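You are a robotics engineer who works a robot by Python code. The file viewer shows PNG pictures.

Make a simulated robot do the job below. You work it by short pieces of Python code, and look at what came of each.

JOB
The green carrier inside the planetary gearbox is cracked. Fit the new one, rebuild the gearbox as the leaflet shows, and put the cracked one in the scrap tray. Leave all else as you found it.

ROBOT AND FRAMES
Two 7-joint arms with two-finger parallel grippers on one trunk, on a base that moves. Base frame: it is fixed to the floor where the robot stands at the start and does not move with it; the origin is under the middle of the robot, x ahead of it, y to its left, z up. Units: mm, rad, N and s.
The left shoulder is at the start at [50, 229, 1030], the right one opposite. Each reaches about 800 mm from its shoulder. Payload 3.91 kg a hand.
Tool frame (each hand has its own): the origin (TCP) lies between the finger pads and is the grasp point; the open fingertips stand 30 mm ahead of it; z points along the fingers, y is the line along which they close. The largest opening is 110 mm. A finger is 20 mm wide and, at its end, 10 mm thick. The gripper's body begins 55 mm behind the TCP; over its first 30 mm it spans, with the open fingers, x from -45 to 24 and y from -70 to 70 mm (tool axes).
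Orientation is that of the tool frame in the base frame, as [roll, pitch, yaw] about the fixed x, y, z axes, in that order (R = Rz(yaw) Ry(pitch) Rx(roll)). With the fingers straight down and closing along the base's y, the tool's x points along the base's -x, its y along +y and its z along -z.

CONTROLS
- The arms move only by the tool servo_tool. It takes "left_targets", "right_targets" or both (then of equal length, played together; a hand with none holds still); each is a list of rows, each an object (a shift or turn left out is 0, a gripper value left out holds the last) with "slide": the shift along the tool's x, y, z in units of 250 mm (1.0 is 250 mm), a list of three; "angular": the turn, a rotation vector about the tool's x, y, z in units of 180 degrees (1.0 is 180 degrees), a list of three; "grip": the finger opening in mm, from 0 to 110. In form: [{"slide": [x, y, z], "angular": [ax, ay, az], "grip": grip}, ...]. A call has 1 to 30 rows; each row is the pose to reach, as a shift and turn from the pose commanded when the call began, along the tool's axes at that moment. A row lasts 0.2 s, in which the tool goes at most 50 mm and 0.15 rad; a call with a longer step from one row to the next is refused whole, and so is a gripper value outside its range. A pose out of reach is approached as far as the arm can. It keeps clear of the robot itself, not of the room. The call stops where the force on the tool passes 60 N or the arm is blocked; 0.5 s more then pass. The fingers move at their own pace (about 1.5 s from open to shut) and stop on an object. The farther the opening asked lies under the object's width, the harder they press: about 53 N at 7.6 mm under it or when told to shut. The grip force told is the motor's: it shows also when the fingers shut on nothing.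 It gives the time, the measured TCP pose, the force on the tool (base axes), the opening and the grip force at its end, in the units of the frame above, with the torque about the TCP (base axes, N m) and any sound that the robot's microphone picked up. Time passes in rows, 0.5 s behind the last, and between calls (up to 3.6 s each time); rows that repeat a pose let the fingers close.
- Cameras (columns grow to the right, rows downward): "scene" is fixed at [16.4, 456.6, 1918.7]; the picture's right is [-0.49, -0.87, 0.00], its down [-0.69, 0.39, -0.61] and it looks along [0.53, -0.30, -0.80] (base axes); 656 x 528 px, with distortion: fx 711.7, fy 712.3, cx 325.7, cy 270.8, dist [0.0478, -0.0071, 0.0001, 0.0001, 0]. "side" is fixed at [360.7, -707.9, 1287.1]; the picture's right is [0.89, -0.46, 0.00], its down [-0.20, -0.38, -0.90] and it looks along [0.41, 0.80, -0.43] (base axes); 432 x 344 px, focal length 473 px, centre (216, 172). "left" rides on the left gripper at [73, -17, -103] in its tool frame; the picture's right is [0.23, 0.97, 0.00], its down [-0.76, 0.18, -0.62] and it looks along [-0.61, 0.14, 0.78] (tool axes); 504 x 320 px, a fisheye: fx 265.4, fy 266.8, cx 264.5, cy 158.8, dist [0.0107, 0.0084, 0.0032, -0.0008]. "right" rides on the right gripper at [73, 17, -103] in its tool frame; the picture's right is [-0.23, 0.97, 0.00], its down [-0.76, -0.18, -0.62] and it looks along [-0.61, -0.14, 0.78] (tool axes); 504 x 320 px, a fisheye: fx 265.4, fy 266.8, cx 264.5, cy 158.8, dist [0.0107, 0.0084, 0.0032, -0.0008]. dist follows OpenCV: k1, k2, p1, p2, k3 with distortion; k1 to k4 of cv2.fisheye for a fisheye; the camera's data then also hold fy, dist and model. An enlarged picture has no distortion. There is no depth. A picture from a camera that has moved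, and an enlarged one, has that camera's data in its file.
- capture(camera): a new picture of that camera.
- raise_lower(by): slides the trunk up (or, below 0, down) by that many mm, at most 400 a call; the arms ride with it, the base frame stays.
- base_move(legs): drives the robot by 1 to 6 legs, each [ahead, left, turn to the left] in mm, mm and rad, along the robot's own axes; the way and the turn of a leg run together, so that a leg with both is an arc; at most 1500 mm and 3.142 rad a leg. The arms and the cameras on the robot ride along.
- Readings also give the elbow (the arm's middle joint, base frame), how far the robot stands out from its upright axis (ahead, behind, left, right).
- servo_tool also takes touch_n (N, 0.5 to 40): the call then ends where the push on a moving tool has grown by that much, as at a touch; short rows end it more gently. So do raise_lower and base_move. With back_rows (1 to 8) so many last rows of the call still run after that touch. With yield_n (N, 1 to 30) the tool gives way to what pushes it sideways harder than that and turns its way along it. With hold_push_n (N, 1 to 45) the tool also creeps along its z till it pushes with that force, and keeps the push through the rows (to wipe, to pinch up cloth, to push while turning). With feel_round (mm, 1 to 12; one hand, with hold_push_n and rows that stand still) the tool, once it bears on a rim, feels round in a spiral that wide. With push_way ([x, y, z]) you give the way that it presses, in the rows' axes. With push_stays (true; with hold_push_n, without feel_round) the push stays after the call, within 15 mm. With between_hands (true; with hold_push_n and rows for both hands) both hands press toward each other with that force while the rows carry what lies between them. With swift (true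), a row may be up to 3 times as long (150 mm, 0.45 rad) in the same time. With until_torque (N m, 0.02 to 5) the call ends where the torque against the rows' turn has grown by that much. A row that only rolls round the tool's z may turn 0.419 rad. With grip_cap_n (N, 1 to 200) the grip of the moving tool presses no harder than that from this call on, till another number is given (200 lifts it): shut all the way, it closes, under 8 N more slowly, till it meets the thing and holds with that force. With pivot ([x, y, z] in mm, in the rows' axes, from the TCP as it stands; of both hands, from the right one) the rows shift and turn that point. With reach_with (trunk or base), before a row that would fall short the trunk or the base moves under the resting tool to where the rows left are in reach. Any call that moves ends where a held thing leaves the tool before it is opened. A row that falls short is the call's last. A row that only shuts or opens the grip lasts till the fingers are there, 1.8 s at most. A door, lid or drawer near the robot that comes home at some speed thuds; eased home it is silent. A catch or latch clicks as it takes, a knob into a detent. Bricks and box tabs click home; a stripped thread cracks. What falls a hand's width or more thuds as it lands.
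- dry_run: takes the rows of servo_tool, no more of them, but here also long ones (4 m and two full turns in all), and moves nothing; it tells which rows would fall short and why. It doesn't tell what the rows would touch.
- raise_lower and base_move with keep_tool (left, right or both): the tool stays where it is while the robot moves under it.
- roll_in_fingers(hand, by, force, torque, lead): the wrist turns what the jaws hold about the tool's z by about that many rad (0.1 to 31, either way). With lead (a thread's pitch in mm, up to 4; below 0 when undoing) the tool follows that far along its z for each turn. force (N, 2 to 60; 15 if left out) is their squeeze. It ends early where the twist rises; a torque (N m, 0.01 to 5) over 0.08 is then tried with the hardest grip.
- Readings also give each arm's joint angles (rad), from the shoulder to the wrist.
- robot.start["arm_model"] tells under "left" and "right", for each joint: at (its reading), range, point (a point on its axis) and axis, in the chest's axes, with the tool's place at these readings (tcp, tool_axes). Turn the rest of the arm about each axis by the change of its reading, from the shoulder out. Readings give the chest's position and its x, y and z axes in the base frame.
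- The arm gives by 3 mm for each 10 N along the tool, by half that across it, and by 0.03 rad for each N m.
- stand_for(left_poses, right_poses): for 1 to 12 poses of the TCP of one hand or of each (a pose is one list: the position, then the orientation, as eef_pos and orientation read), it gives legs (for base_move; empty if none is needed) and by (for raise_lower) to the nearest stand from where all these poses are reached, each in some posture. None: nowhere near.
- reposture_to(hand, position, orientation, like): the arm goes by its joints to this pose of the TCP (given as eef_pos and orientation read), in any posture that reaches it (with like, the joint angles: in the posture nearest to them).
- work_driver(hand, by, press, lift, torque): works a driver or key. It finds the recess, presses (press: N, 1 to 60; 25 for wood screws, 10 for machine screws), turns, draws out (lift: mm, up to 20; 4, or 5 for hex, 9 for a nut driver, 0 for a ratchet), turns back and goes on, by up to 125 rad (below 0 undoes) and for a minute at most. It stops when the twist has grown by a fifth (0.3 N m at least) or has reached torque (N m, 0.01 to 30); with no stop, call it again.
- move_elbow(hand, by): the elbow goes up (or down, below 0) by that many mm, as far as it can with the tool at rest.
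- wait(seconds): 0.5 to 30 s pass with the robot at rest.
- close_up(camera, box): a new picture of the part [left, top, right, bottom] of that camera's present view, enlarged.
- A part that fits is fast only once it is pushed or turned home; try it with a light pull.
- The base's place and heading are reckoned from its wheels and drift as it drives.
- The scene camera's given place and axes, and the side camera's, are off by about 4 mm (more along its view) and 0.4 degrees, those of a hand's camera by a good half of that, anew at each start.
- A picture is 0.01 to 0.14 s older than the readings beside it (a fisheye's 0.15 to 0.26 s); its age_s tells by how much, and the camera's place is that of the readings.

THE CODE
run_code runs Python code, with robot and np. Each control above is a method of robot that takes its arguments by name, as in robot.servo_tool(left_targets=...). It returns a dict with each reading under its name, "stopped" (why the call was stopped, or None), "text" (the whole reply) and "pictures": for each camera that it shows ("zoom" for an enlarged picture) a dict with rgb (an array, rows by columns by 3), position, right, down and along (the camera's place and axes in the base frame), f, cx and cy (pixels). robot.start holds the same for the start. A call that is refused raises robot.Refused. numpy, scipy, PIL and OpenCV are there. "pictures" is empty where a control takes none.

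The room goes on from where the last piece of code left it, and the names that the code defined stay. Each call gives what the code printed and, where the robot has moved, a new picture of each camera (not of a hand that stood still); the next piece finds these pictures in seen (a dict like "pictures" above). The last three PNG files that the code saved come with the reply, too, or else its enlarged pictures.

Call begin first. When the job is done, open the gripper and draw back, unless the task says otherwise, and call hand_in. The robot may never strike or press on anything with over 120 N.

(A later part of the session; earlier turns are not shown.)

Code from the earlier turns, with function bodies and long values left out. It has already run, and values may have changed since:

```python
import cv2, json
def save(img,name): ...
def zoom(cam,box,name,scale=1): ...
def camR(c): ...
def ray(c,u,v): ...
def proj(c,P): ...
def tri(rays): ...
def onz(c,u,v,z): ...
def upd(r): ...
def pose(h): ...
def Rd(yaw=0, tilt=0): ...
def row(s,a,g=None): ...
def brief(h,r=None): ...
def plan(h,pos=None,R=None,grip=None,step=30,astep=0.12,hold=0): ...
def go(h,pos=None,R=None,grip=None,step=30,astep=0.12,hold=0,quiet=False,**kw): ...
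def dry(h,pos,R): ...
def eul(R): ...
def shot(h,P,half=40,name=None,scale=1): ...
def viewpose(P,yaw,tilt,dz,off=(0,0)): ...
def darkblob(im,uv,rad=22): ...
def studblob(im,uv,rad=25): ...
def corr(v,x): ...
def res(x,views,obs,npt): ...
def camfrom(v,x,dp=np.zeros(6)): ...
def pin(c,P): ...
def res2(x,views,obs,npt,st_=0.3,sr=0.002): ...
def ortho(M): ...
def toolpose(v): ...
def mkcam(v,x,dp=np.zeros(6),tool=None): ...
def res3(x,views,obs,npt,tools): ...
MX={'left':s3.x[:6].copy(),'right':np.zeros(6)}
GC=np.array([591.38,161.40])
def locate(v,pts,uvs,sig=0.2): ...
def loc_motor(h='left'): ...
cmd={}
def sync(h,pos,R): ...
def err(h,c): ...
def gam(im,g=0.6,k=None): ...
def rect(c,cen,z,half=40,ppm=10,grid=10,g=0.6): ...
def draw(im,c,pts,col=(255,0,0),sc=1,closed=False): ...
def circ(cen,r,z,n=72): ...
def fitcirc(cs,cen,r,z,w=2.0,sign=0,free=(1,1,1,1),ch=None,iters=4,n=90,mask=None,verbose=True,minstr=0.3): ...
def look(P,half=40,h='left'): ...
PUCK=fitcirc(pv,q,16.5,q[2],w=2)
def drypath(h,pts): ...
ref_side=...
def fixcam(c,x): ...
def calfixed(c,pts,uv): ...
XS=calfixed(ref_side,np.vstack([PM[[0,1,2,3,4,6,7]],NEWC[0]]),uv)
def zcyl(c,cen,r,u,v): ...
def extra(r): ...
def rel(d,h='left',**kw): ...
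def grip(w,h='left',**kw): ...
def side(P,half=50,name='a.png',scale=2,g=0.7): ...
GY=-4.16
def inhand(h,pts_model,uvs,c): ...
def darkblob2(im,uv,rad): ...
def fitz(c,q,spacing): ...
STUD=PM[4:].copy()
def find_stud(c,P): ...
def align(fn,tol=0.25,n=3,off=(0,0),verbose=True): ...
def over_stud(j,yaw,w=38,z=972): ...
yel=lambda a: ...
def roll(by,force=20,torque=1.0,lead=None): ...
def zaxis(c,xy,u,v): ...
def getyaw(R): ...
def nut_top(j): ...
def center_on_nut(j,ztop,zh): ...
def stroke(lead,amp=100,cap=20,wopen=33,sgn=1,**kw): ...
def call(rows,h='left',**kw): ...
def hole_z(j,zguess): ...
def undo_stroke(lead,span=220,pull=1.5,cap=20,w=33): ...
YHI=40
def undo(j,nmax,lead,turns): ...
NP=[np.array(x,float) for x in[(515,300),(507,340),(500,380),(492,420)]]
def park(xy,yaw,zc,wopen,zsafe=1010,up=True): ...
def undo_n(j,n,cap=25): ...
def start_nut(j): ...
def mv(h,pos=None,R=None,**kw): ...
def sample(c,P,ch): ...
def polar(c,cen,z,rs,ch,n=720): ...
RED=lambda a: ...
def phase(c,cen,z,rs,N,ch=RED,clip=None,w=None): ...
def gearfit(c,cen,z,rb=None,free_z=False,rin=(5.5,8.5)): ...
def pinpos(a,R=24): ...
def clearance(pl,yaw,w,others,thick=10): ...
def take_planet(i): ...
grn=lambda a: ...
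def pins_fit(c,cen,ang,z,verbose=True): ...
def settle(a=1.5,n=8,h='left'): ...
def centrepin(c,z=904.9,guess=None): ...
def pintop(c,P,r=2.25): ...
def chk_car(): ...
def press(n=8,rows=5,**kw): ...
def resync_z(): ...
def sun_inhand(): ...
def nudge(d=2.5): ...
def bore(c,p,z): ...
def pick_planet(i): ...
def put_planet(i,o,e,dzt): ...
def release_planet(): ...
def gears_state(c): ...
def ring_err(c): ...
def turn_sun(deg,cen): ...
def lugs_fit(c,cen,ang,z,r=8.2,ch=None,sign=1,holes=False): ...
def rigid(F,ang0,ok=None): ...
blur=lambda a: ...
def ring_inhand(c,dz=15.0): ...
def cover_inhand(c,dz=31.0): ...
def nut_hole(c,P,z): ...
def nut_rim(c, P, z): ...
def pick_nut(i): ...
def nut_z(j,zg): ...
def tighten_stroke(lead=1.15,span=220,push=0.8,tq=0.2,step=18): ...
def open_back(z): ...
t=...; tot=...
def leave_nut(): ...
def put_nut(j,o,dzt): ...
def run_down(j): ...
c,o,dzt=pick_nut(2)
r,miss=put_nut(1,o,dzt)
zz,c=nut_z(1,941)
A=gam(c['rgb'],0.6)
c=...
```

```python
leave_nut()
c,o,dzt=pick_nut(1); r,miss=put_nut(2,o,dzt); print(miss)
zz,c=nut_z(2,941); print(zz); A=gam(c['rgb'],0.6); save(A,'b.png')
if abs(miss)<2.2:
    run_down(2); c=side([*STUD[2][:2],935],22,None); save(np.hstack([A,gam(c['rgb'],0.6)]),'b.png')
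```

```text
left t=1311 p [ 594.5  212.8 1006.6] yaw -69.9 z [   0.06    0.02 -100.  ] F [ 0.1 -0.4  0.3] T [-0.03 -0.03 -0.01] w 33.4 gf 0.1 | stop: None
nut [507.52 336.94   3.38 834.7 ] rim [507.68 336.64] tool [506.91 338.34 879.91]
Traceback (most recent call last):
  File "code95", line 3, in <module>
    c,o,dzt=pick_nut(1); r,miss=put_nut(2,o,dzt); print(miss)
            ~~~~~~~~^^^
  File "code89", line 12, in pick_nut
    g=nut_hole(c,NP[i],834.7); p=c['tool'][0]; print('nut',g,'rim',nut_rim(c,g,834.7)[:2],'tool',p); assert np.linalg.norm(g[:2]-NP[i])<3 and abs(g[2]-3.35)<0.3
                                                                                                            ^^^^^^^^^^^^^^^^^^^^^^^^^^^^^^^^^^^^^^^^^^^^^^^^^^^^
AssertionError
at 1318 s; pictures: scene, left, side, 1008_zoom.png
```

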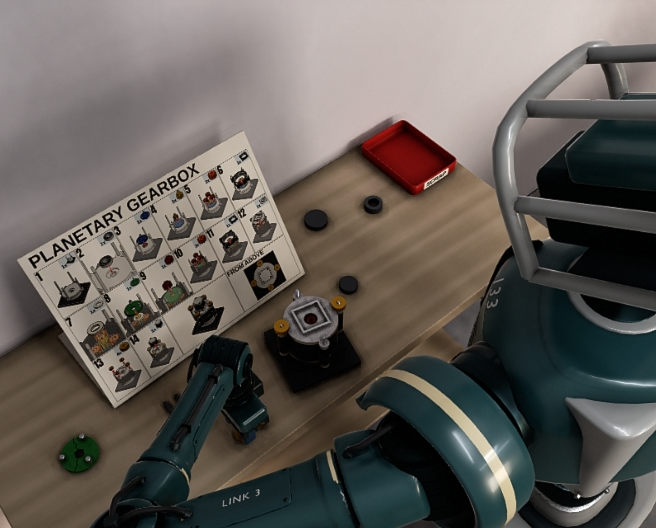

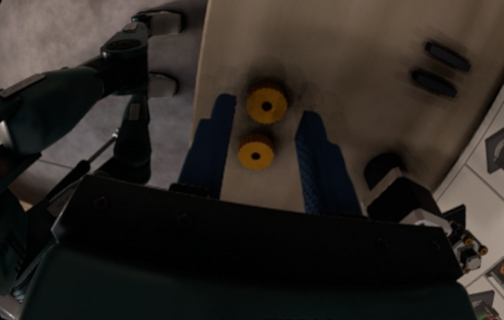

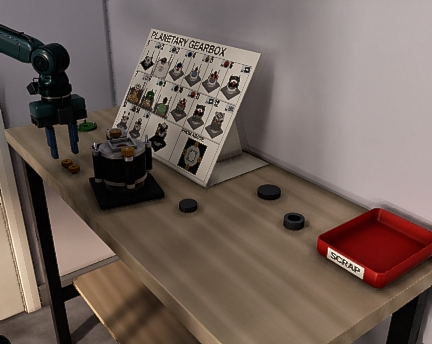

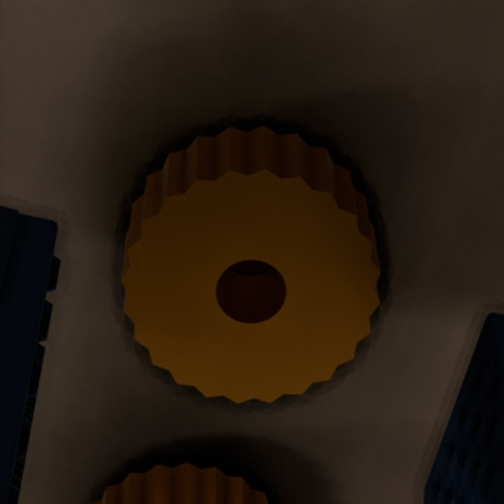

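```python
NP[1]=np.array([507.5,337.7])
c,o,dzt=pick_nut(1); r,miss=put_nut(2,o,dzt); print(miss)
zz,c=nut_z(2,941); print(zz); A=gam(c['rgb'],0.6); save(A,'b.png')
if abs(miss)<2.2:
    run_down(2); c=side([*STUD[2][:2],935],22,None); save(np.hstack([A,gam(c['rgb'],0.6)]),'b.png')
```

```text
nut [507.07 338.55   3.36 834.7 ] rim [507.16 338.36] tool [507.52 337.79 879.88]
left t=1327 p [507.3 338.5 858.3] yaw -79.8 z [   0.43    0.18 -100.  ] F [0.1 0.3 0.4] T [ 0.03 -0.01  0.  ] w 36.3 gf 0.1 | stop: None
left t=1328 p [507.3 338.4 858.4] yaw -79.8 z [   0.47   -0.02 -100.  ] F [-0.1 -1.   0.6] T [-0.04 -0.02  0.01] w 23.6 gf 20.7 | stop: None
in hand [-0.37  0.13] r 3.389677210131016 dz 23.25
left t=1342 p [643.  156.1 973.1] yaw 39.7 z [   0.52   -0.16 -100.  ] F [-0.9  0.5 -1.2] T [-0.02  0.    0.  ] w 23.6 gf 21.4 | stop: stopped in row 9 (left hand): the force on the tool changed by as much as was asked; the commanded pose now lies on the row's line, as far along as the tool got
  caught, F [0.88 2.14 0.58]
left t=1347 p [642.5 158.1 962.3] yaw 39.7 z [   0.52   -0.16 -100.  ] F [0.5 0.8 0.5] T [-0.01  0.    0.02] w 23.6 gf 19.7 | stop: stopped in row 13 (left hand): the force on the tool changed by as much as was asked; the commanded pose now lies on the row's line, as far along as the tool got
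expected 963.95
-1.650000000000091
941.08
turned 220 F [-3.0, 2.8, -0.5] T [0.01, 0.05, -0.03] None 
left t=1355 p [644.1 158.3 979.8] yaw -69.8 z [  -0.02   -0.11 -100.  ] F [-0.3 -0.2  0.3] T [-0.03  0.03 -0.01] w 32.6 gf 0.1 | stop: None
top 940.18
left t=1358 p [644.6 156.8 963.5] yaw 40.1 z [  -0.03    0.19 -100.  ] F [-0.5  0.4  0.8] T [0.01 0.02 0.01] w 32.6 gf 0.2 | stop: None
turned 220 F [0.3, 1.2, 3.6] T [0.04, -0.02, 0.01] None 
turned 220 F [1.5, 3.3, 1.2] T [-0.05, 0.0, 0.02] None 
turned 220 F [-2.2, 2.9, 2.6] T [-0.05, 0.01, 0.02] None 
turned 220 F [1.5, 2.6, 4.4] T [0.03, -0.03, 0.02] None 
turned 220 F [-0.3, 0.1, 0.0] T [0.01, 0.03, 0.04] None 
turned 220 F [0.4, 0.8, 2.1] T [0.01, 0.02, 0.22] None 
turned 16 F [-0.2, 0.0, 0.4] T [0.0, 0.0, -0.13] stopped in row 4 (left hand): the torque grew by the amount asked; the commanded pose is now the measured one 
turns 4.32
at 1418 s; pictures: scene, left, side, b.png
```

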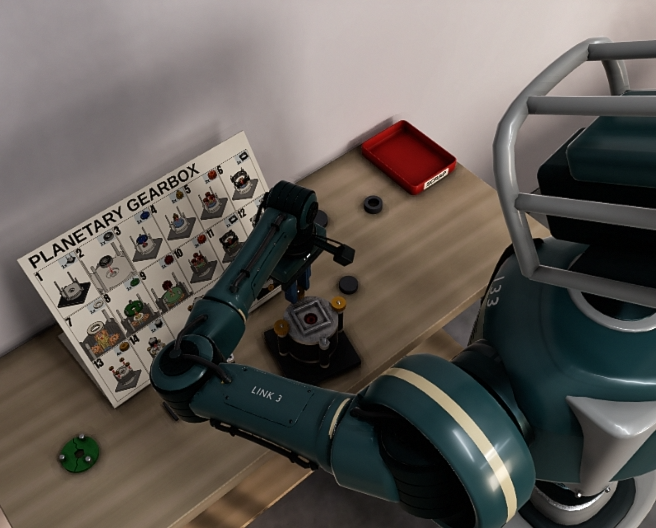

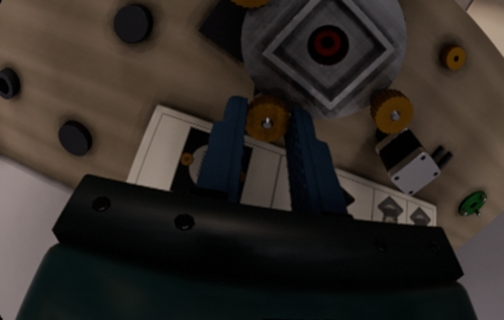

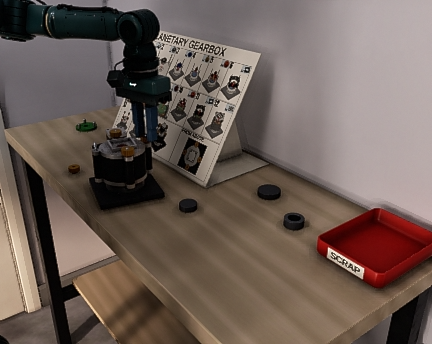

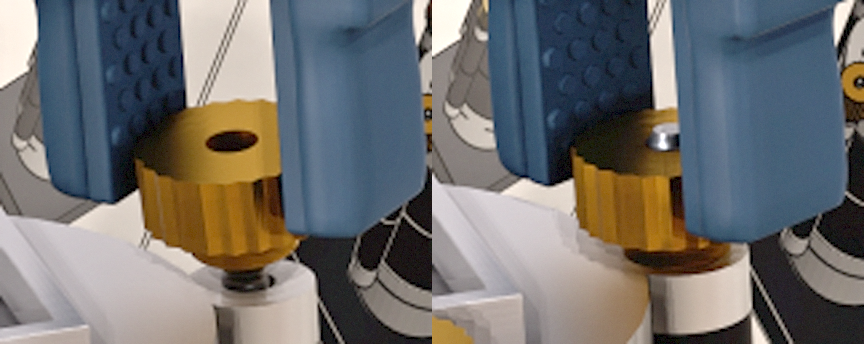

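```python
leave_nut(); NP[0]=np.array([515.6,299.8])
c,o,dzt=pick_nut(0); r,miss=put_nut(0,o,dzt); print(miss)
zz,c=nut_z(0,941); print(zz); A=gam(c['rgb'],0.6); save(A,'b.png')
if abs(miss)<2.2:
    run_down(0); c=side([*STUD[0][:2],935],22,None); save(np.hstack([A,gam(c['rgb'],0.6)]),'b.png')
```

```text
left t=1423 p [ 643.1  157.8 1004.3] yaw -70.2 z [  -0.05   -0.34 -100.  ] F [ 0.4 -0.6  0.2] T [-0.02  0.   -0.01] w 34.5 gf 0.2 | stop: None
nut [515.13 299.94   3.38 834.7 ] rim [515.22 299.84] tool [515.98 299.63 880.2 ]
left t=1432 p [515.1 300.3 857.6] yaw -80.0 z [  -0.06    0.09 -100.  ] F [ 0.   0.4 -0.3] T [0.02 0.   0.02] w 36.4 gf 0.0 | stop: None
left t=1434 p [515.  300.2 857.6] yaw -80.0 z [  -0.06    0.09 -100.  ] F [0.5 0.5 0.1] T [-0.01  0.02 -0.03] w 23.7 gf 20.2 | stop: None
in hand [ 0.3  -0.22] r 3.353675396944924 dz 22.84999999999991
left t=1449 p [539.7 164.5 963.8] yaw 39.9 z [  -0.26   -0.01 -100.  ] F [1.  0.5 0.1] T [-0.02 -0.02  0.  ] w 23.7 gf 20.1 | stop: stopped in row 19 (left hand): the force on the tool changed by as much as was asked; the commanded pose now lies on the row's line, as far along as the tool got
expected 963.55
0.25
940.94
turned 220 F [0.8, 0.6, -0.3] T [0.04, 0.02, 0.03] None 
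left t=1457 p [539.4 166.  979.2] yaw -69.9 z [   0.15    0.05 -100.  ] F [-0.1  0.6 -0.3] T [0.01 0.02 0.  ] w 32.5 gf 0.1 | stop: None
top 940.32
left t=1460 p [540.3 165.4 963.9] yaw 39.9 z [  -0.22    0.42 -100.  ] F [-0.1 -0.7 -0.6] T [ 0.   -0.03  0.02] w 32.5 gf 0.1 | stop: None
turned 220 F [0.2, -0.9, -1.0] T [0.02, 0.01, -0.02] None 
turned 220 F [1.9, 1.7, -0.1] T [-0.01, -0.02, 0.04] None 
turned 220 F [0.3, 0.4, 0.0] T [0.01, -0.03, 0.02] None 
turned 220 F [0.1, 2.8, -0.3] T [0.03, 0.01, 0.02] None 
turned 220 F [-0.2, -0.5, 3.3] T [-0.01, 0.01, 0.07] None 
turned 220 F [1.0, -0.1, 0.0] T [-0.04, 0.01, 0.18] None 
turned 9 F [-0.2, -1.4, -0.4] T [0.01, 0.02, -0.1] stopped in row 4 (left hand): the torque grew by the amount asked; the commanded pose is now the measured one 
turns 4.30
at 1519 s; pictures: scene, left, side, b.png
```

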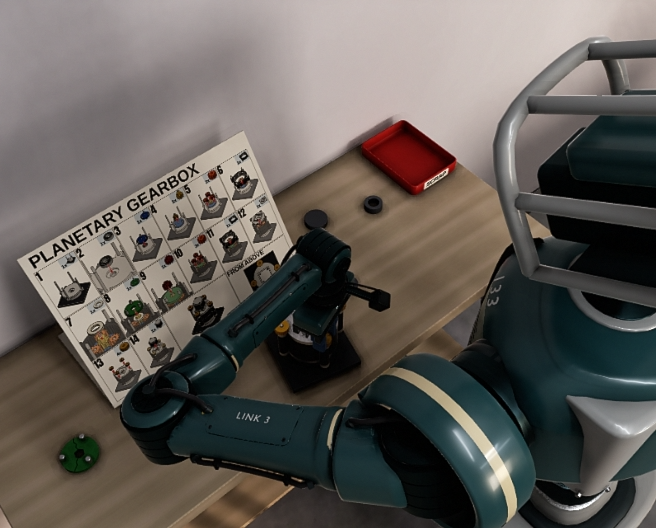

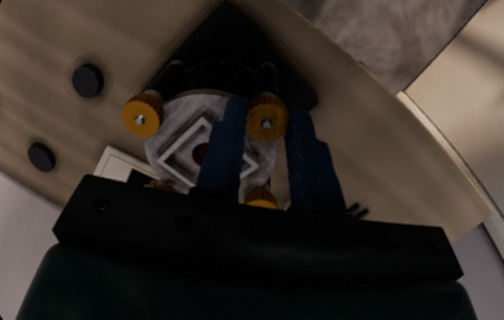

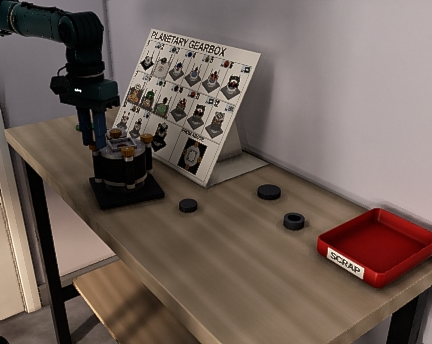

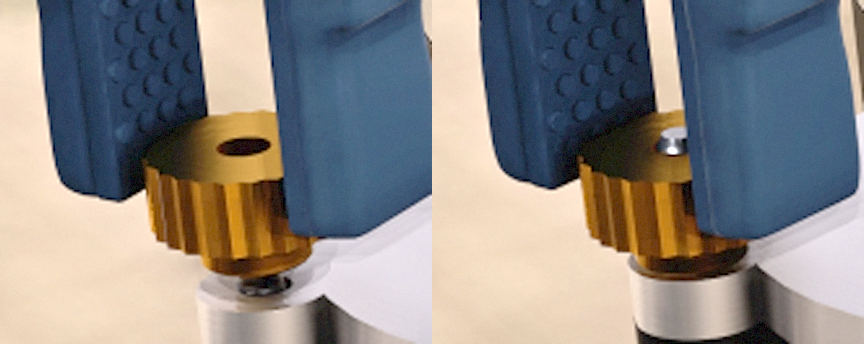

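```python
def knurl(j):
    c=look([*STUD[j][:2],936.4],18); g=nut_rim(c,STUD[j],936.4); d=g[:2]-c['position'][:2]; a=np.degrees(np.arctan2(d[1],d[0]))
    return phase(c,g,936.4,[12.0,12.2,12.4],24,yel,w=lambda t:np.abs((t-a+180)%360-180)<45),c
leave_nut()
def snug(j,limit=0.36,maxdeg=45,verbose=True):
    mv('left',[*STUD[j][:2],1005],Rd(0),grip=33,quiet=True); mv('left',[*STUD[j][:2],975],None,step=8,quiet=True)
    r=mv('left',[*STUD[j][:2],959.8],None,step=4,touch_n=4,hold=1,quiet=True); assert not r['stopped']
    settle(1.0); k0,_=knurl(j)
    call([(0,0,0)]*3,grip_cap_n=50); out=[]; tot=0
    while tot<maxdeg:
        r=call([(0,-1.5,None),(0,-3,None),(0,-3,None)]); tot+=3; out.append(r['left_wrist_torque'][2])
        if r.get('heard'): print('heard',r['heard'])
        if r['stopped'] or out[-1]>limit: break
    print('nut',j,'deg',tot,'torque',out,'yaw %.1f'%getyaw(pose('left')[1]),'gf',r['left_finger_force'])
    call([(0,0,33)]*3); k1,c=knurl(j); print('  knurl',np.round(k0,2),np.round(k1,2))
    rel([0,0,45],step=6,quiet=True); return c
c=snug(0); save(gam(c['rgb']),'a.png'); sN=fixcam(robot.close_up(camera='side',box=[85,115,170,212])['pictures']['zoom'],XS)
save(np.hstack([cv2.resize(gam(x['rgb'],0.6),None,fx=1.8,fy=1.8,interpolation=cv2.INTER_CUBIC) for x in(ref_side,sN)]),'b.png')
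```

```text
left t=1525 p [ 538.6  165.5 1005.9] yaw -69.8 z [   0.06    0.02 -100.  ] F [ 1.   0.1 -0.9] T [ 0.02 -0.04  0.  ] w 34.2 gf 0.0 | stop: None
nut 0 deg 45 torque [0.27, 0.23, 0.25, 0.3, 0.24, 0.22, 0.26, 0.1, 0.28, 0.3, 0.2, 0.18, 0.25, 0.28, 0.31] yaw -44.5 gf 53.0
  knurl [1.44 0.7 ] [1.92 0.69]
at 1548 s; pictures: scene, left, side, a.png, b.png
```

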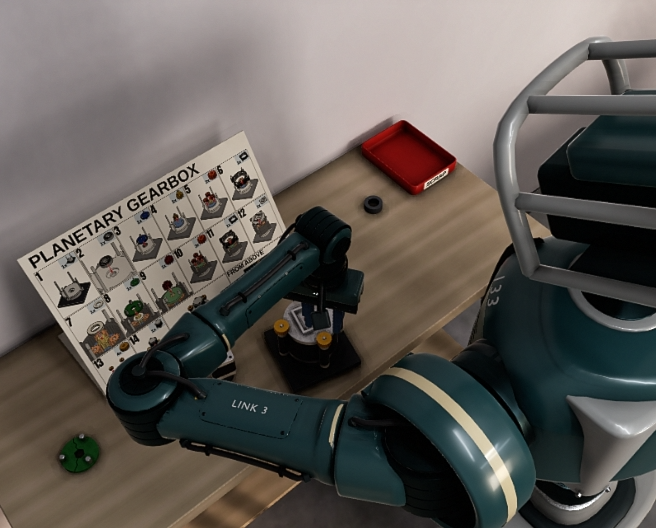

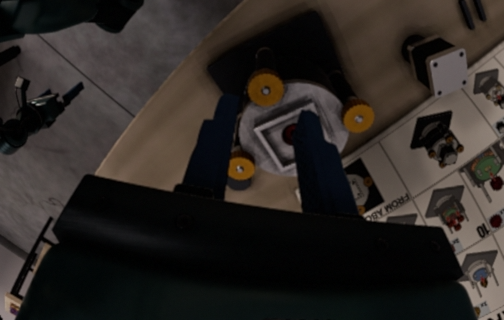

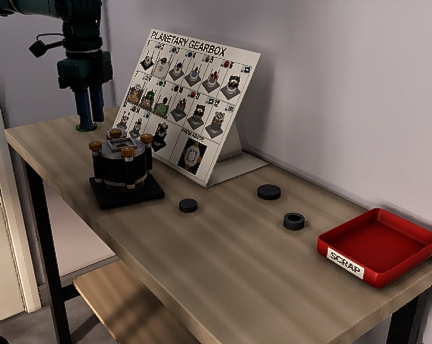

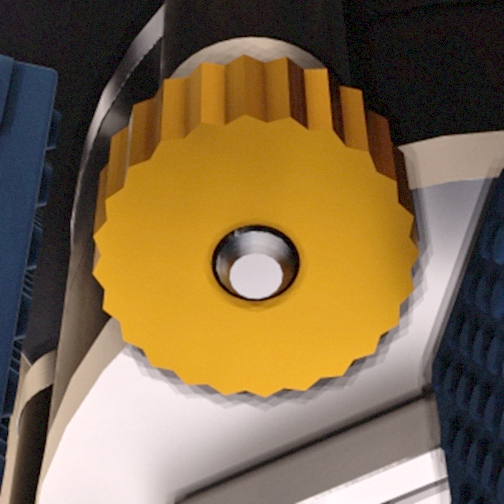

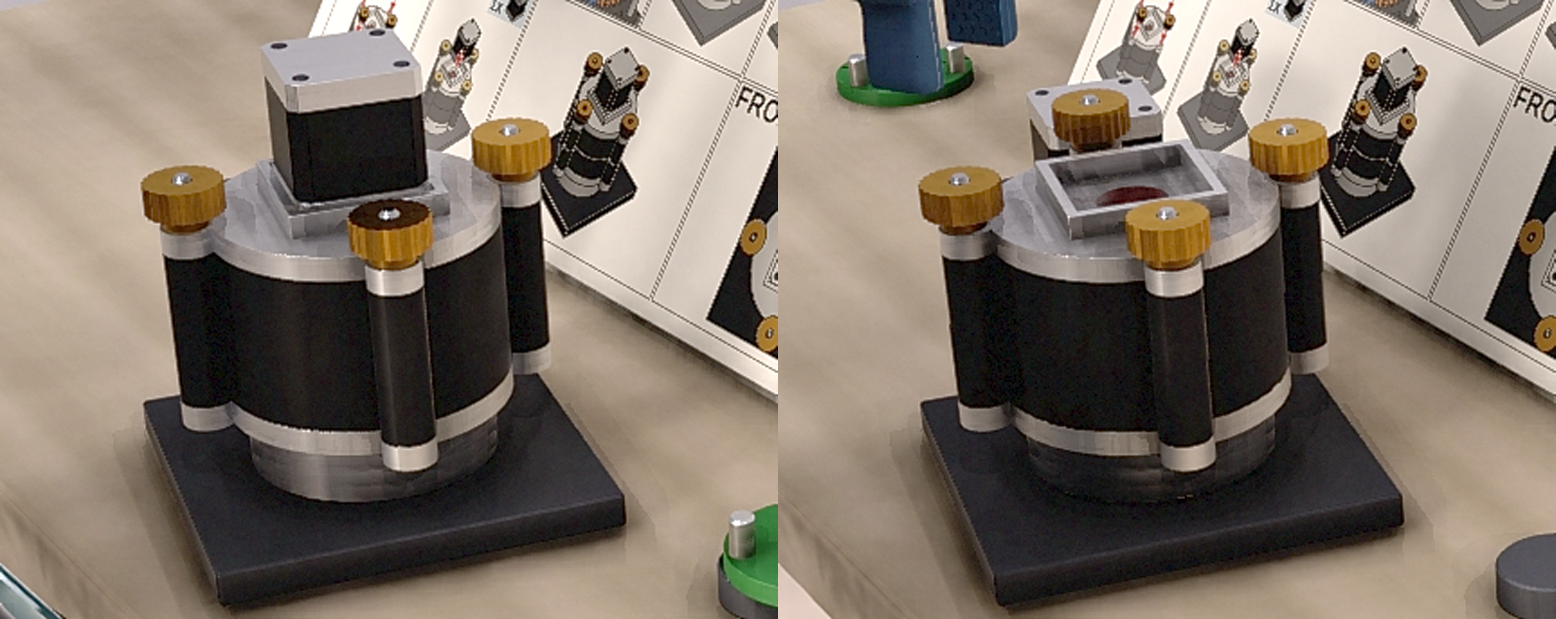

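```python
c=snug(0,maxdeg=6); save(gam(c['rgb']),'a.png')
```

```text
nut 0 deg 6 torque [0.2, 0.12] yaw -5.6 gf 53.0
  knurl [1.91 0.7 ] [0.81 0.7 ]
at 1560 s; pictures: scene, left, side, a.png
```

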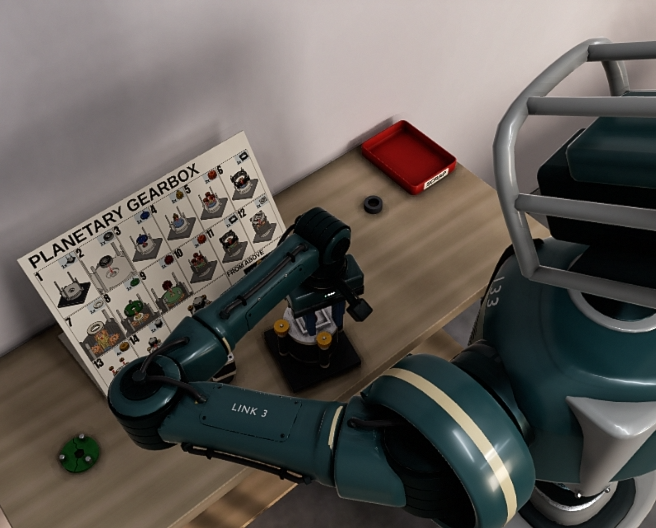

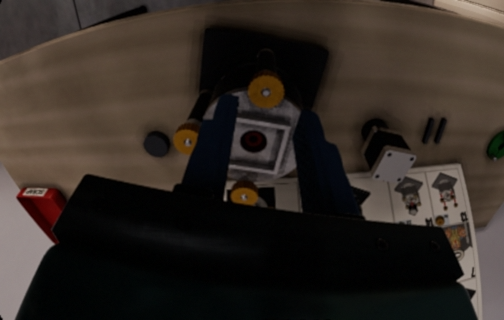

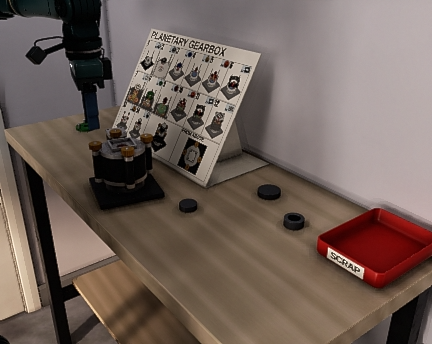

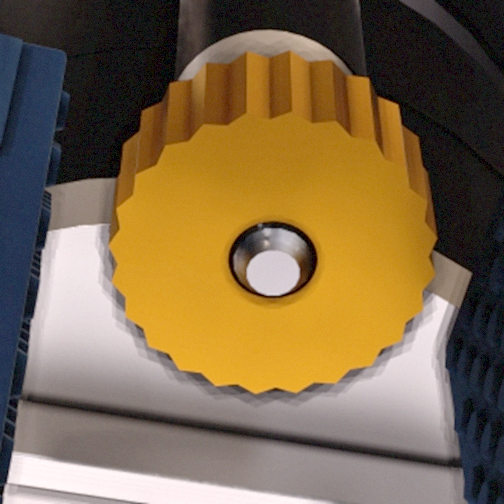

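```python
def snug2(j,tq=0.35):
    mv('left',[*STUD[j][:2],1005],Rd(0),grip=33,quiet=True); mv('left',[*STUD[j][:2],975],None,step=8,quiet=True)
    r=mv('left',[*STUD[j][:2],959.8],None,step=4,touch_n=4,hold=1,quiet=True); assert not r['stopped']
    settle(1.0); k0,_=knurl(j)
    call([(0,0,0)]*3,grip_cap_n=50)
    r=call([(0,-3.0*i,None) for i in range(1,14)],until_torque=tq)
    print('nut',j,'yaw %.1f'%getyaw(pose('left')[1]),r['left_wrist_torque'],r['stopped'],r.get('heard',''))
    call([(0,0,33)]*3); k1,c=knurl(j); print('  knurl turned %.1f (mod 15)'%((k0[0]-k1[0])%15))
    rel([0,0,45],step=6,quiet=True); sync('left',[*STUD[j][:2],1005],Rd(0)); return c
cs_=[snug2(j) for j in(2,1,3,0)]
save(np.hstack([cv2.resize(gam(c['rgb']),(360,360)) for c in cs_]),'a.png')
```

```text
nut 2 yaw -28.3 [-0.03, -0.03, -0.21] stopped in row 11 (left hand): the torque grew by the amount asked; the commanded pose is now the measured one 
  knurl turned 7.5 (mod 15)
left t=1575 p [ 643.4  157.3 1005.6] yaw 0.1 z [   0.1    -0.04 -100.  ] F [ 0.   0.2 -0.4] T [-0.01 -0.03  0.01] w 32.9 gf 0.0 | stop: None
nut 1 yaw -17.7 [-0.04, 0.01, -0.01] stopped in row 7 (left hand): the torque grew by the amount asked; the commanded pose is now the measured one 
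  knurl turned 14.3 (mod 15)
left t=1588 p [ 596.2  213.1 1005.2] yaw 0.3 z [  -0.1     0.06 -100.  ] F [ 0.2  0.7 -0.3] T [ 0.04  0.03 -0.03] w 33.0 gf 0.1 | stop: None
nut 3 yaw -19.3 [-0.02, 0.01, 0.01] stopped in row 8 (left hand): the torque grew by the amount asked; the commanded pose is now the measured one 
  knurl turned 4.5 (mod 15)
left t=1602 p [ 587.8  109.3 1005. ] yaw 0.2 z [  -0.4     0.46 -100.  ] F [-0.1  0.7 -0.2] T [-0.02  0.02  0.05] w 33.0 gf 0.0 | stop: None
nut 0 yaw -17.6 [0.0, 0.0, -0.1] stopped in row 7 (left hand): the torque grew by the amount asked; the commanded pose is now the measured one 
  knurl turned 2.4 (mod 15)
left t=1615 p [ 538.8  164.9 1004.7] yaw 0.1 z [   0.1     0.16 -100.  ] F [-0.1  0.5 -0.2] T [-0.03  0.01 -0.01] w 33.1 gf 0.0 | stop: None
at 1615 s; pictures: scene, left, side, a.png
```

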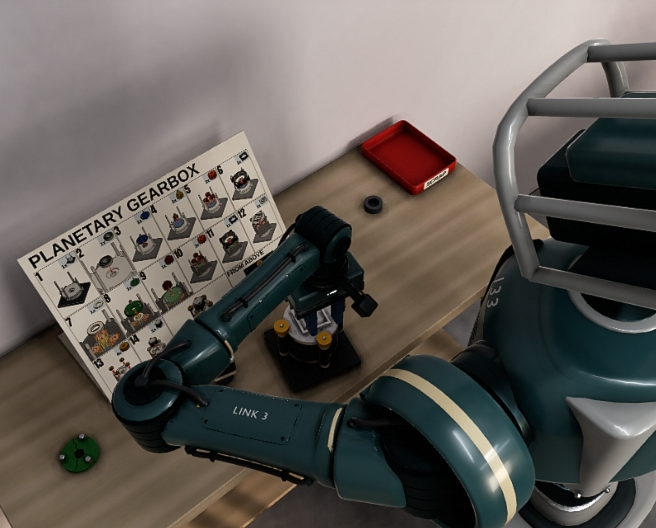

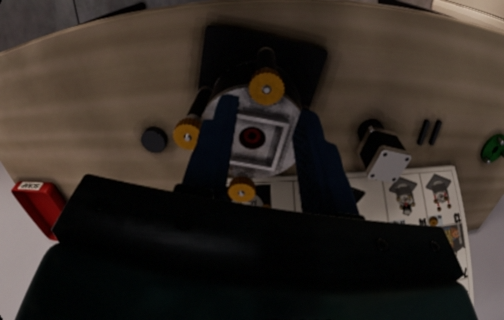

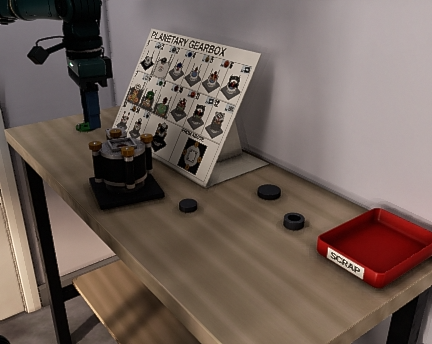

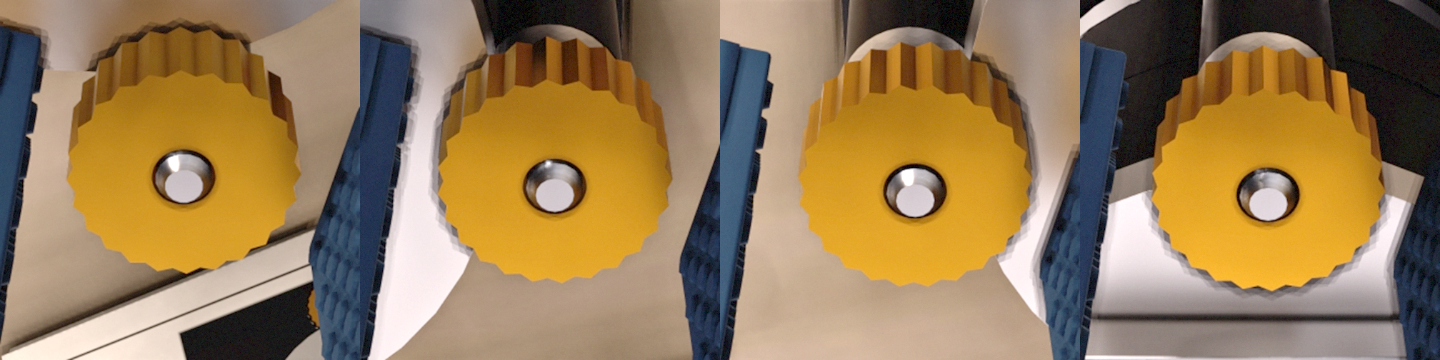

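```python
def loc_studs(c0):
    """tool pose refined on the four stud tips"""
    pts=[];uv=[]
    for j in range(4):
        X=find_stud(c0,STUD[j])
        if X is not None and np.linalg.norm(X[:2]-STUD[j][:2])<2.5:
            f=fitcirc([c0],X,2.05,938.4,w=0.7,sign=-1,free=(1,1,1,0),verbose=False)
            if abs(f[2]-2.05)<0.25: X=np.r_[f[:2],938.4]
            pts.append(STUD[j]); uv.append(pin(c0,X)[0])
    return pts,uv
def look_loc(P,half=68):
    v=shot('left',P,half); c0=mkcam(v,MX['left']); pts,uv=loc_studs(c0)
    c=locate(v,pts,uv,0.3); print('studs',len(pts),'rms %.2f'%c['rms'],'tool',c['tool'][0],'yaw %.2f'%getyaw(c['tool'][1]),'raw',c0['tool'][0],'cmd',cmd['left'][0]); return c
mv('left',[*GC,1005],Rd(GY),grip=80,quiet=True); grip(80); mv('left',[GC[0]+5,GC[1],1005],Rd(GY,12),hold=3,quiet=True)
c=look_loc([*GC,928]); HC=fitcirc([c],GC,11.28,921.8,w=1.2,sign=1,free=(1,1,1,0)); SC=fitcirc([c],GC,7.5,919.3,w=1.2,sign=-1,ch=RED,free=(1,1,1,0))
A=rect(c,GC,928.5,32,10,10,0.8)
mv('left',[*GC,1020],Rd(GY),grip=62,quiet=True)
mv('left',[*PUCK[:2],1020],Rd(GY),grip=62,quiet=True); mv('left',[*PUCK[:2],945],None,step=10,quiet=True); settle()
def motor_fit(c,cen,z,yaw):
    Pm=[np.r_[np.array(cen[:2])+22*np.array([np.cos(np.radians(yaw+45+90*k)),np.sin(np.radians(yaw+45+90*k))]),z] for k in range(4)]
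    F=np.array([fitcirc([c],p,2.45,z,w=1.8,sign=1,free=(1,1,1,0),verbose=False) for p in Pm]); m=F[:,:2].mean(0)
    x=(F[:,:2]-m)@[1,1j]; mm=(np.array(Pm)[:,:2]-np.array(cen[:2]))@[1,1j]; s=(x*mm.conj()).sum()/(abs(mm)**2).sum()
    C=c['position']+(np.r_[m,z]-c['position'])/abs(s); a=yaw+np.degrees(np.angle(s))
    print('motor r',F[:,2],'res %.2f'%np.abs(x-s*mm).max(),'at z',m,'scaled',C,'ang %.2f'%a,'rel tool',C-c['tool'][0]); return C,a,m
c=look([*PUCK[:2],895],32); C,a,m=motor_fit(c,[625,319],896.6,GY); print(c['tool'][0])
save(np.hstack([A,rect(c,PUCK,896.6,32,10,10,0.8)]),'a.png')
```

```text
left t=1617 p [ 590.6  161.9 1005.9] yaw -3.9 z [  -0.2     0.07 -100.  ] F [ 1.1 -0.5 -0.7] T [ 0.02 -0.02  0.01] w 79.3 gf 0.1 | stop: None
studs 3 rms 0.13 tool [ 595.64  160.49 1005.84] yaw -4.34 raw [ 595.4   160.53 1005.71] cmd [ 596.38  161.4  1005.  ]
circle [591.75 160.98  11.22 921.8 ] n 90 inl 1.00
circle [591.29 160.65   7.18 919.3 ] n 90 inl 1.00
motor r [2.53 2.53 2.53 2.54] res 0.01 at z [623.87 318.79] scaled [623.68 318.76 896.98] ang -4.02 rel tool [ -0.53  -0.99 -47.99]
[624.21 319.76 944.97]
at 1625 s; pictures: scene, left, side, a.png
```

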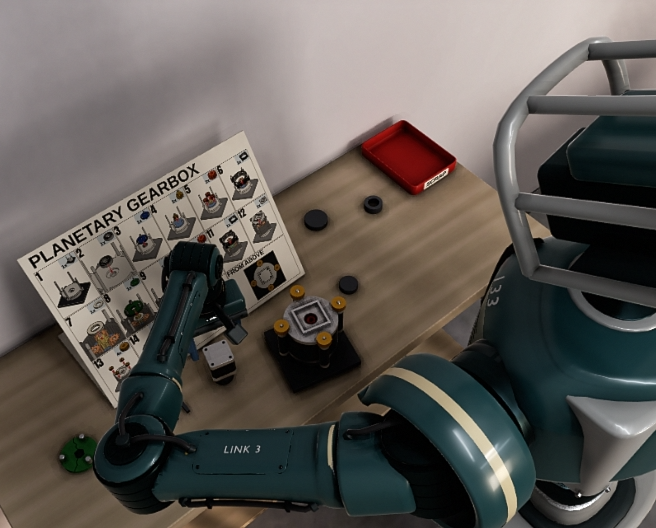

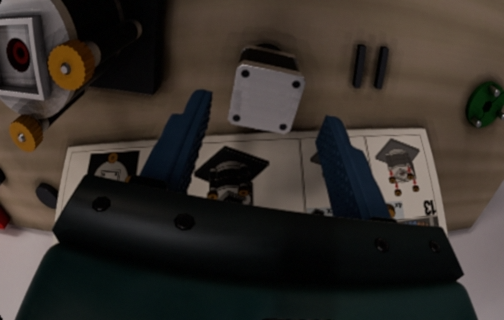

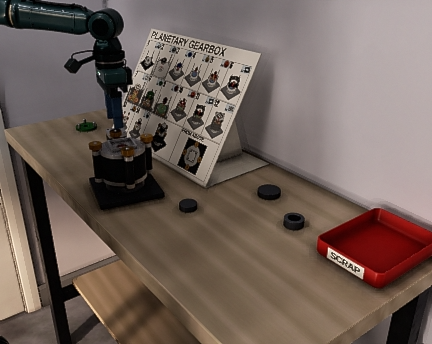

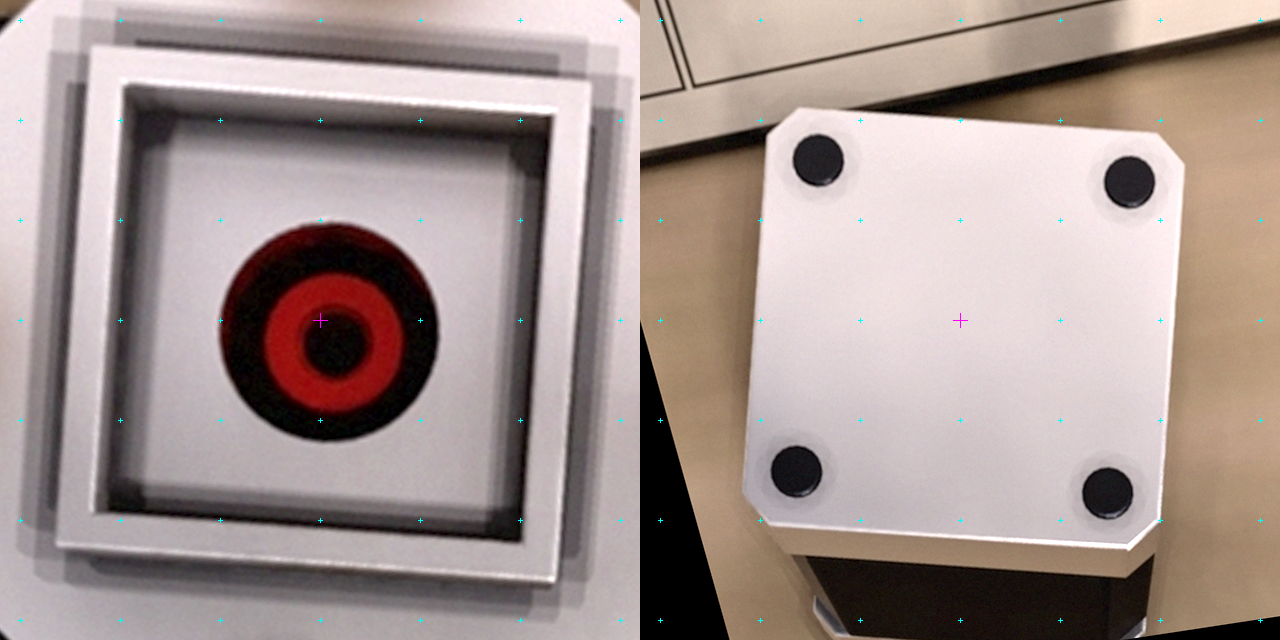

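```python
xy=np.array([623.9,318.6])
r=mv('left',[*xy,899.5],Rd(-4.02),step=5,touch_n=5,hold=2); assert not r['stopped']
grip(0,grip_cap_n=45)
r=rel([0,0,30],step=3,touch_n=10,hold=2); extra(r); print(r['left_mean force'])
mv('left',[*xy,1030],None,step=20,quiet=True)
MT=np.array([591.55,160.95]); MY=-3.9
mv('left',[*MT,1030],Rd(MY),step=20,quiet=True); mv('left',[*MT,995],None,step=5,quiet=True); settle(1.2)
def chk_motor():
    c=look_loc([*GC,950],68); c2=look(c['tool'][0]-[0,0,3],30); c2=mkcam(c2,MX['left'],tool=c['tool'])
    C,a,m=motor_fit(c2,c['tool'][0],c['tool'][0][2]-2.9,getyaw(c['tool'][1])); R=c['tool'][1]
    tip=C+R[:,2]*60; print('shaft tip',tip,'miss',MT-tip[:2],'yaw miss %.2f'%(MY-a)); return c,MT-tip[:2],MY-a
c,d,da=chk_motor(); save(gam(c['rgb']),'a.png'); side([*GC,940],40,'b.png',1.6,0.6)
```

```text
left t=1627 p [624.8 318.  899.7] yaw -4.4 z [  -0.28    0.28 -100.  ] F [ 0.6 -0.7  0.1] T [ 0.01 -0.01  0.02] w 62.5 gf 0.0 | stop: None
left t=1629 p [624.8 317.9 899.7] yaw -3.8 z [  -0.38    0.39 -100.  ] F [-0.3  0.4 -0.5] T [-0.04  0.02 -0.05] w 41.7 gf 41.6 | stop: None
left t=1632 p [624.  318.8 928.6] yaw -3.8 z [  -0.38    0.39 -100.  ] F [ 0.  -0.6 -3.8] T [0.   0.02 0.03] w 41.7 gf 41.7 | stop: None
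[-0.13, 0.48, -3.24]
studs 3 rms 0.43 tool [591.79 160.86 994.04] yaw -3.96 raw [592.21 160.81 994.88] cmd [591.55 160.95 995.  ]
motor r [2.56 2.59 2.57 2.56] res 0.01 at z [592.27 160.72] scaled [591.65 160.61 992.01] ang -3.94 rel tool [-0.14 -0.25 -2.03]
shaft tip [591.4  160.8  932.01] miss [0.15 0.15] yaw miss 0.04
at 1639 s; pictures: scene, left, side, a.png, b.png
```

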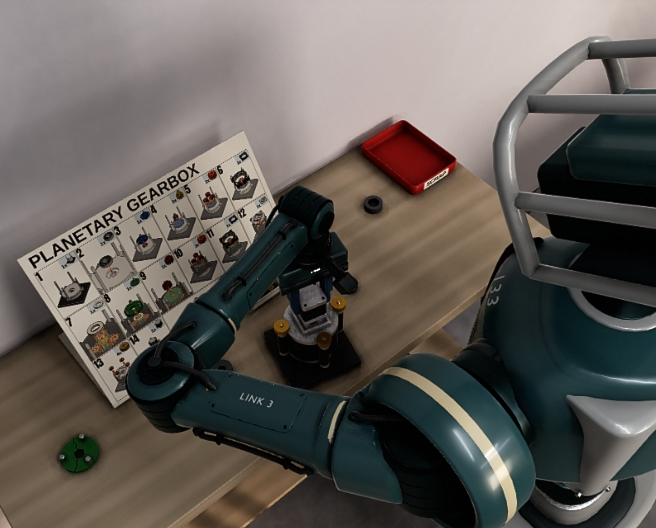

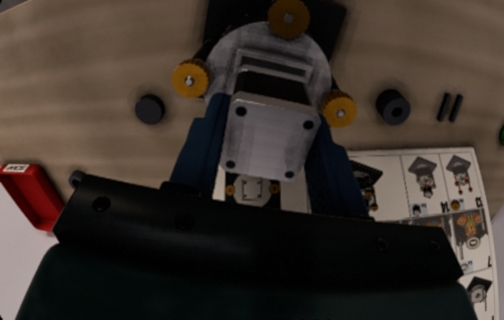

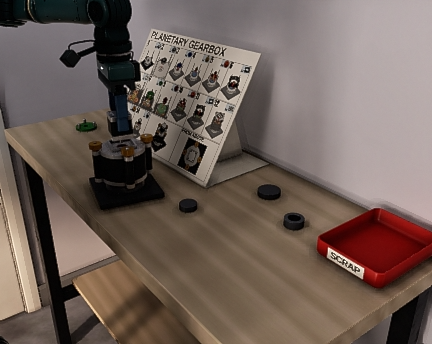

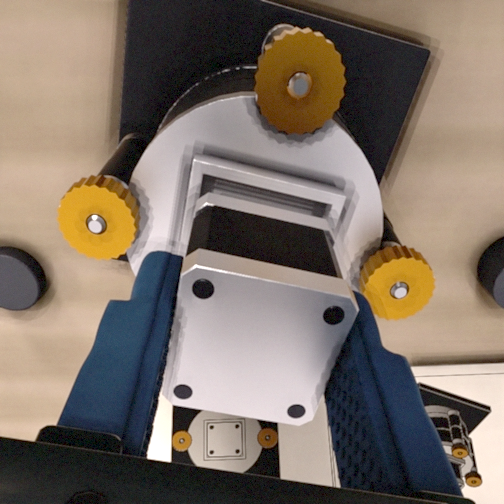

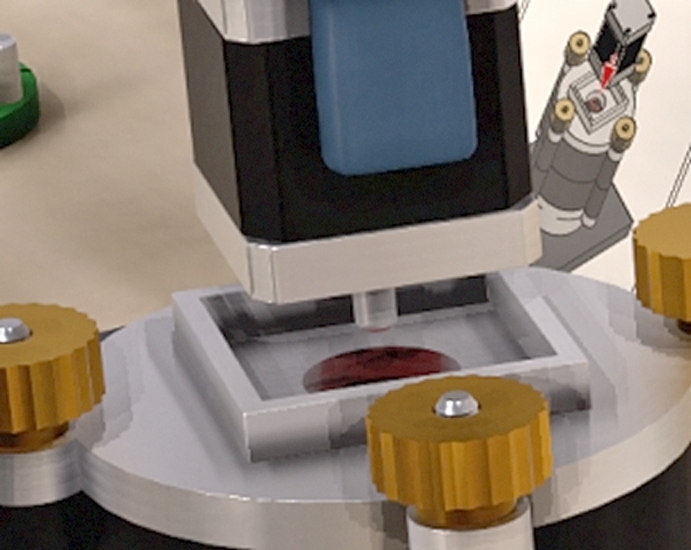

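```python
tg=MT+[0.1,0.1]
r=mv('left',[*tg,968],None,step=0.95,touch_n=6); extra(r)
r=upd(robot.wait(seconds=0.6)); brief('left'); print(r['left_mean force'],cmd['left'][0]); extra(r)
c,d,da=chk_motor(); save(gam(c['rgb']),'a.png'); side([*GC,940],40,'b.png',1.6,0.6)
```

```text
left t=1645 p [592.1 160.7 972.6] yaw -3.8 z [  -0.38    0.39 -100.  ] F [ 0.4  0.7 -1.8] T [-0.05 -0.05  0.03] w 41.7 gf 41.6 | stop: stopped in row 29 (left hand): the force on the tool changed by as much as was asked; the commanded pose now lies on the row's line, as far along as the tool got
['heard: snap']
  > heard: snap
  > stopped in row 29 (left hand): the force on the tool changed by as much as was asked; the commanded pose now lies on the row's line, as far along as the tool got
left t=1646 p [592.1 160.7 972.6] yaw -3.8 z [  -0.38    0.39 -100.  ] F [-0.6 -0.2 -3. ] T [ 0.    0.01 -0.01] w 41.7 gf 41.2 | stop: None
[-0.18, 0.18, -2.64] [591.63 161.03 972.6 ]
studs 3 rms 0.39 tool [592.07 161.27 972.14] yaw -3.92 raw [591.84 160.98 973.06] cmd [591.63 161.03 972.6 ]
motor r [2.56 2.59 2.57 2.56] res 0.01 at z [592.52 161.1 ] scaled [591.96 160.99 970.03] ang -3.90 rel tool [-0.11 -0.27 -2.11]
shaft tip [591.76 161.23 910.04] miss [-0.21 -0.28] yaw miss 0.00
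at 1646 s; pictures: scene, left, side, a.png, b.png
```

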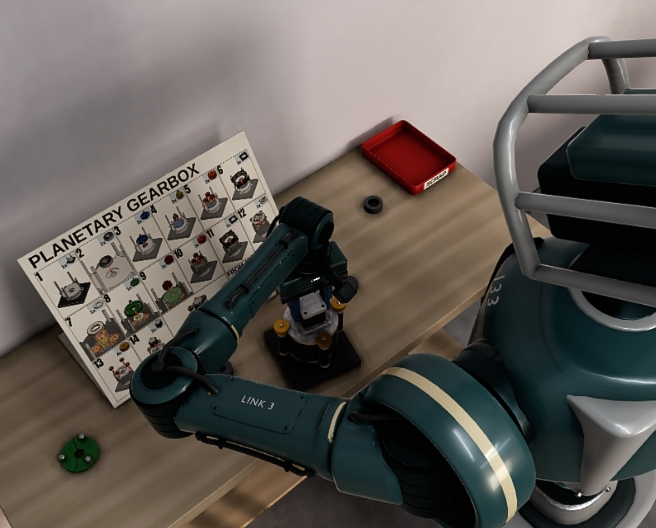

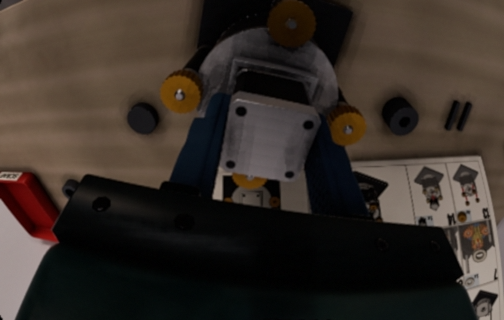

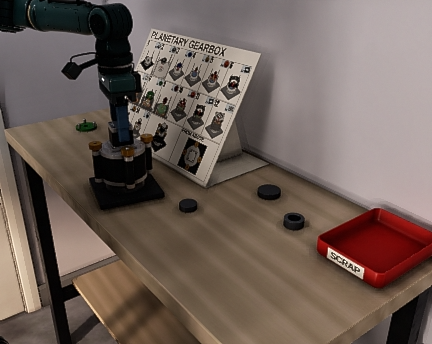

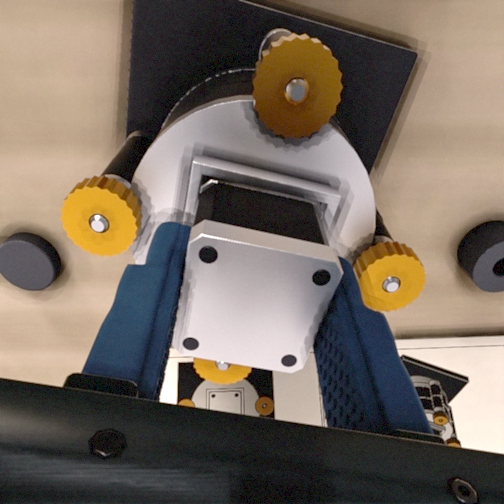

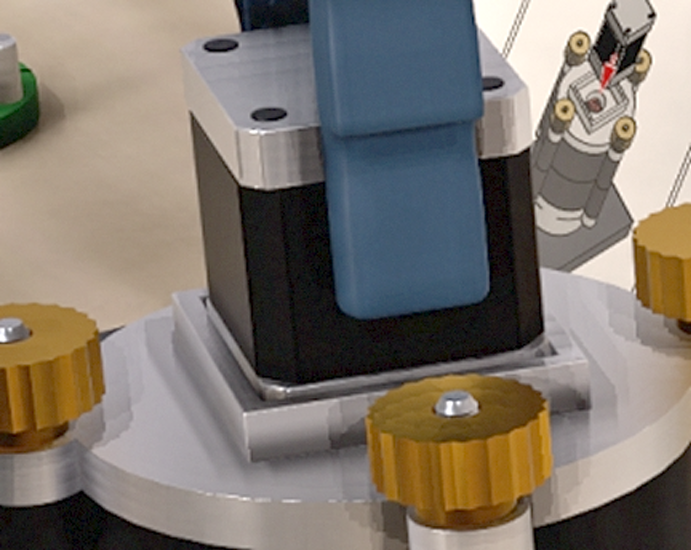

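```python
r=rel([0,0,-1.5],step=0.5,hold=4); extra(r); print(r['left_mean force'])
grip(62)
r=mv('left',[*tg,1030],None,step=5); extra(r)
r=mv('left',[560,300,1060],Rd(GY),hold=3); extra(r)
sN=fixcam(robot.close_up(camera='side',box=[85,115,170,212])['pictures']['zoom'],XS)
save(np.hstack([cv2.resize(gam(x['rgb'],0.6),None,fx=1.8,fy=1.8,interpolation=cv2.INTER_CUBIC) for x in(ref_side,sN)]),'b.png')
def shift(a,b,box):
    x0,y0,x1,y1=box; A=cv2.cvtColor(np.asarray(a['rgb']),cv2.COLOR_RGB2GRAY).astype(np.float32); B=cv2.cvtColor(np.asarray(b['rgb']),cv2.COLOR_RGB2GRAY).astype(np.float32)
    A=cv2.resize(A,None,fx=5,fy=5,interpolation=cv2.INTER_CUBIC); B=cv2.resize(B,None,fx=5,fy=5,interpolation=cv2.INTER_CUBIC)
    T=A[y0*2:y1*2,x0*2:x1*2]; m=cv2.matchTemplate(B[max(0,y0*2-30):y1*2+30,x0*2-30:x1*2+30],T,cv2.TM_CCOEFF_NORMED); _,v,_,l=cv2.minMaxLoc(m)
    return np.round((np.array(l)-30)/5*980/a['f'],2),round(v,2)
for n,b in dict(motor=(360,45,590,160),nut0=(195,235,315,330),nut2=(650,165,770,255),nut3=(485,320,600,410),cover=(320,340,480,400),base=(200,540,330,640)).items(): print(n,shift(ref_side,sN,b))
```

```text
left t=1647 p [592.1 160.7 972.6] yaw -3.8 z [  -0.38    0.39 -100.  ] F [-0.5  0.2  0. ] T [ 0.02  0.   -0.01] w 41.7 gf 41.3 | stop: None
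[-0.33, 0.47, 0.04]
left t=1649 p [592.  160.7 971.7] yaw -3.8 z [  -0.38    0.39 -100.  ] F [ 0.5 -0.2  0.6] T [0.03 0.01 0.  ] w 61.6 gf 0.1 | stop: None
left t=1652 p [ 591.8  159.8 1030.9] yaw -3.8 z [  -0.38    0.39 -100.  ] F [-0.6 -0.4 -0.1] T [-0.01  0.02  0.04] w 61.6 gf 0.1 | stop: None
left t=1653 p [ 560.8  300.6 1060. ] yaw -4.3 z [  -0.08    0.27 -100.  ] F [ 1.2  0.5 -0.3] T [-0.02  0.01 -0.02] w 61.6 gf 0.1 | stop: None
motor (array([0.23, 0.23]), 0.98)
nut0 (array([-0.12,  0.23]), 0.96)
nut2 (array([-0.12,  0.  ]), 0.95)
nut3 (array([0.47, 0.23]), 0.94)
cover (array([0.  , 0.12]), 0.97)
base (array([-0.23,  0.12]), 0.99)
at 1653 s; pictures: scene, left, side, b.png
```

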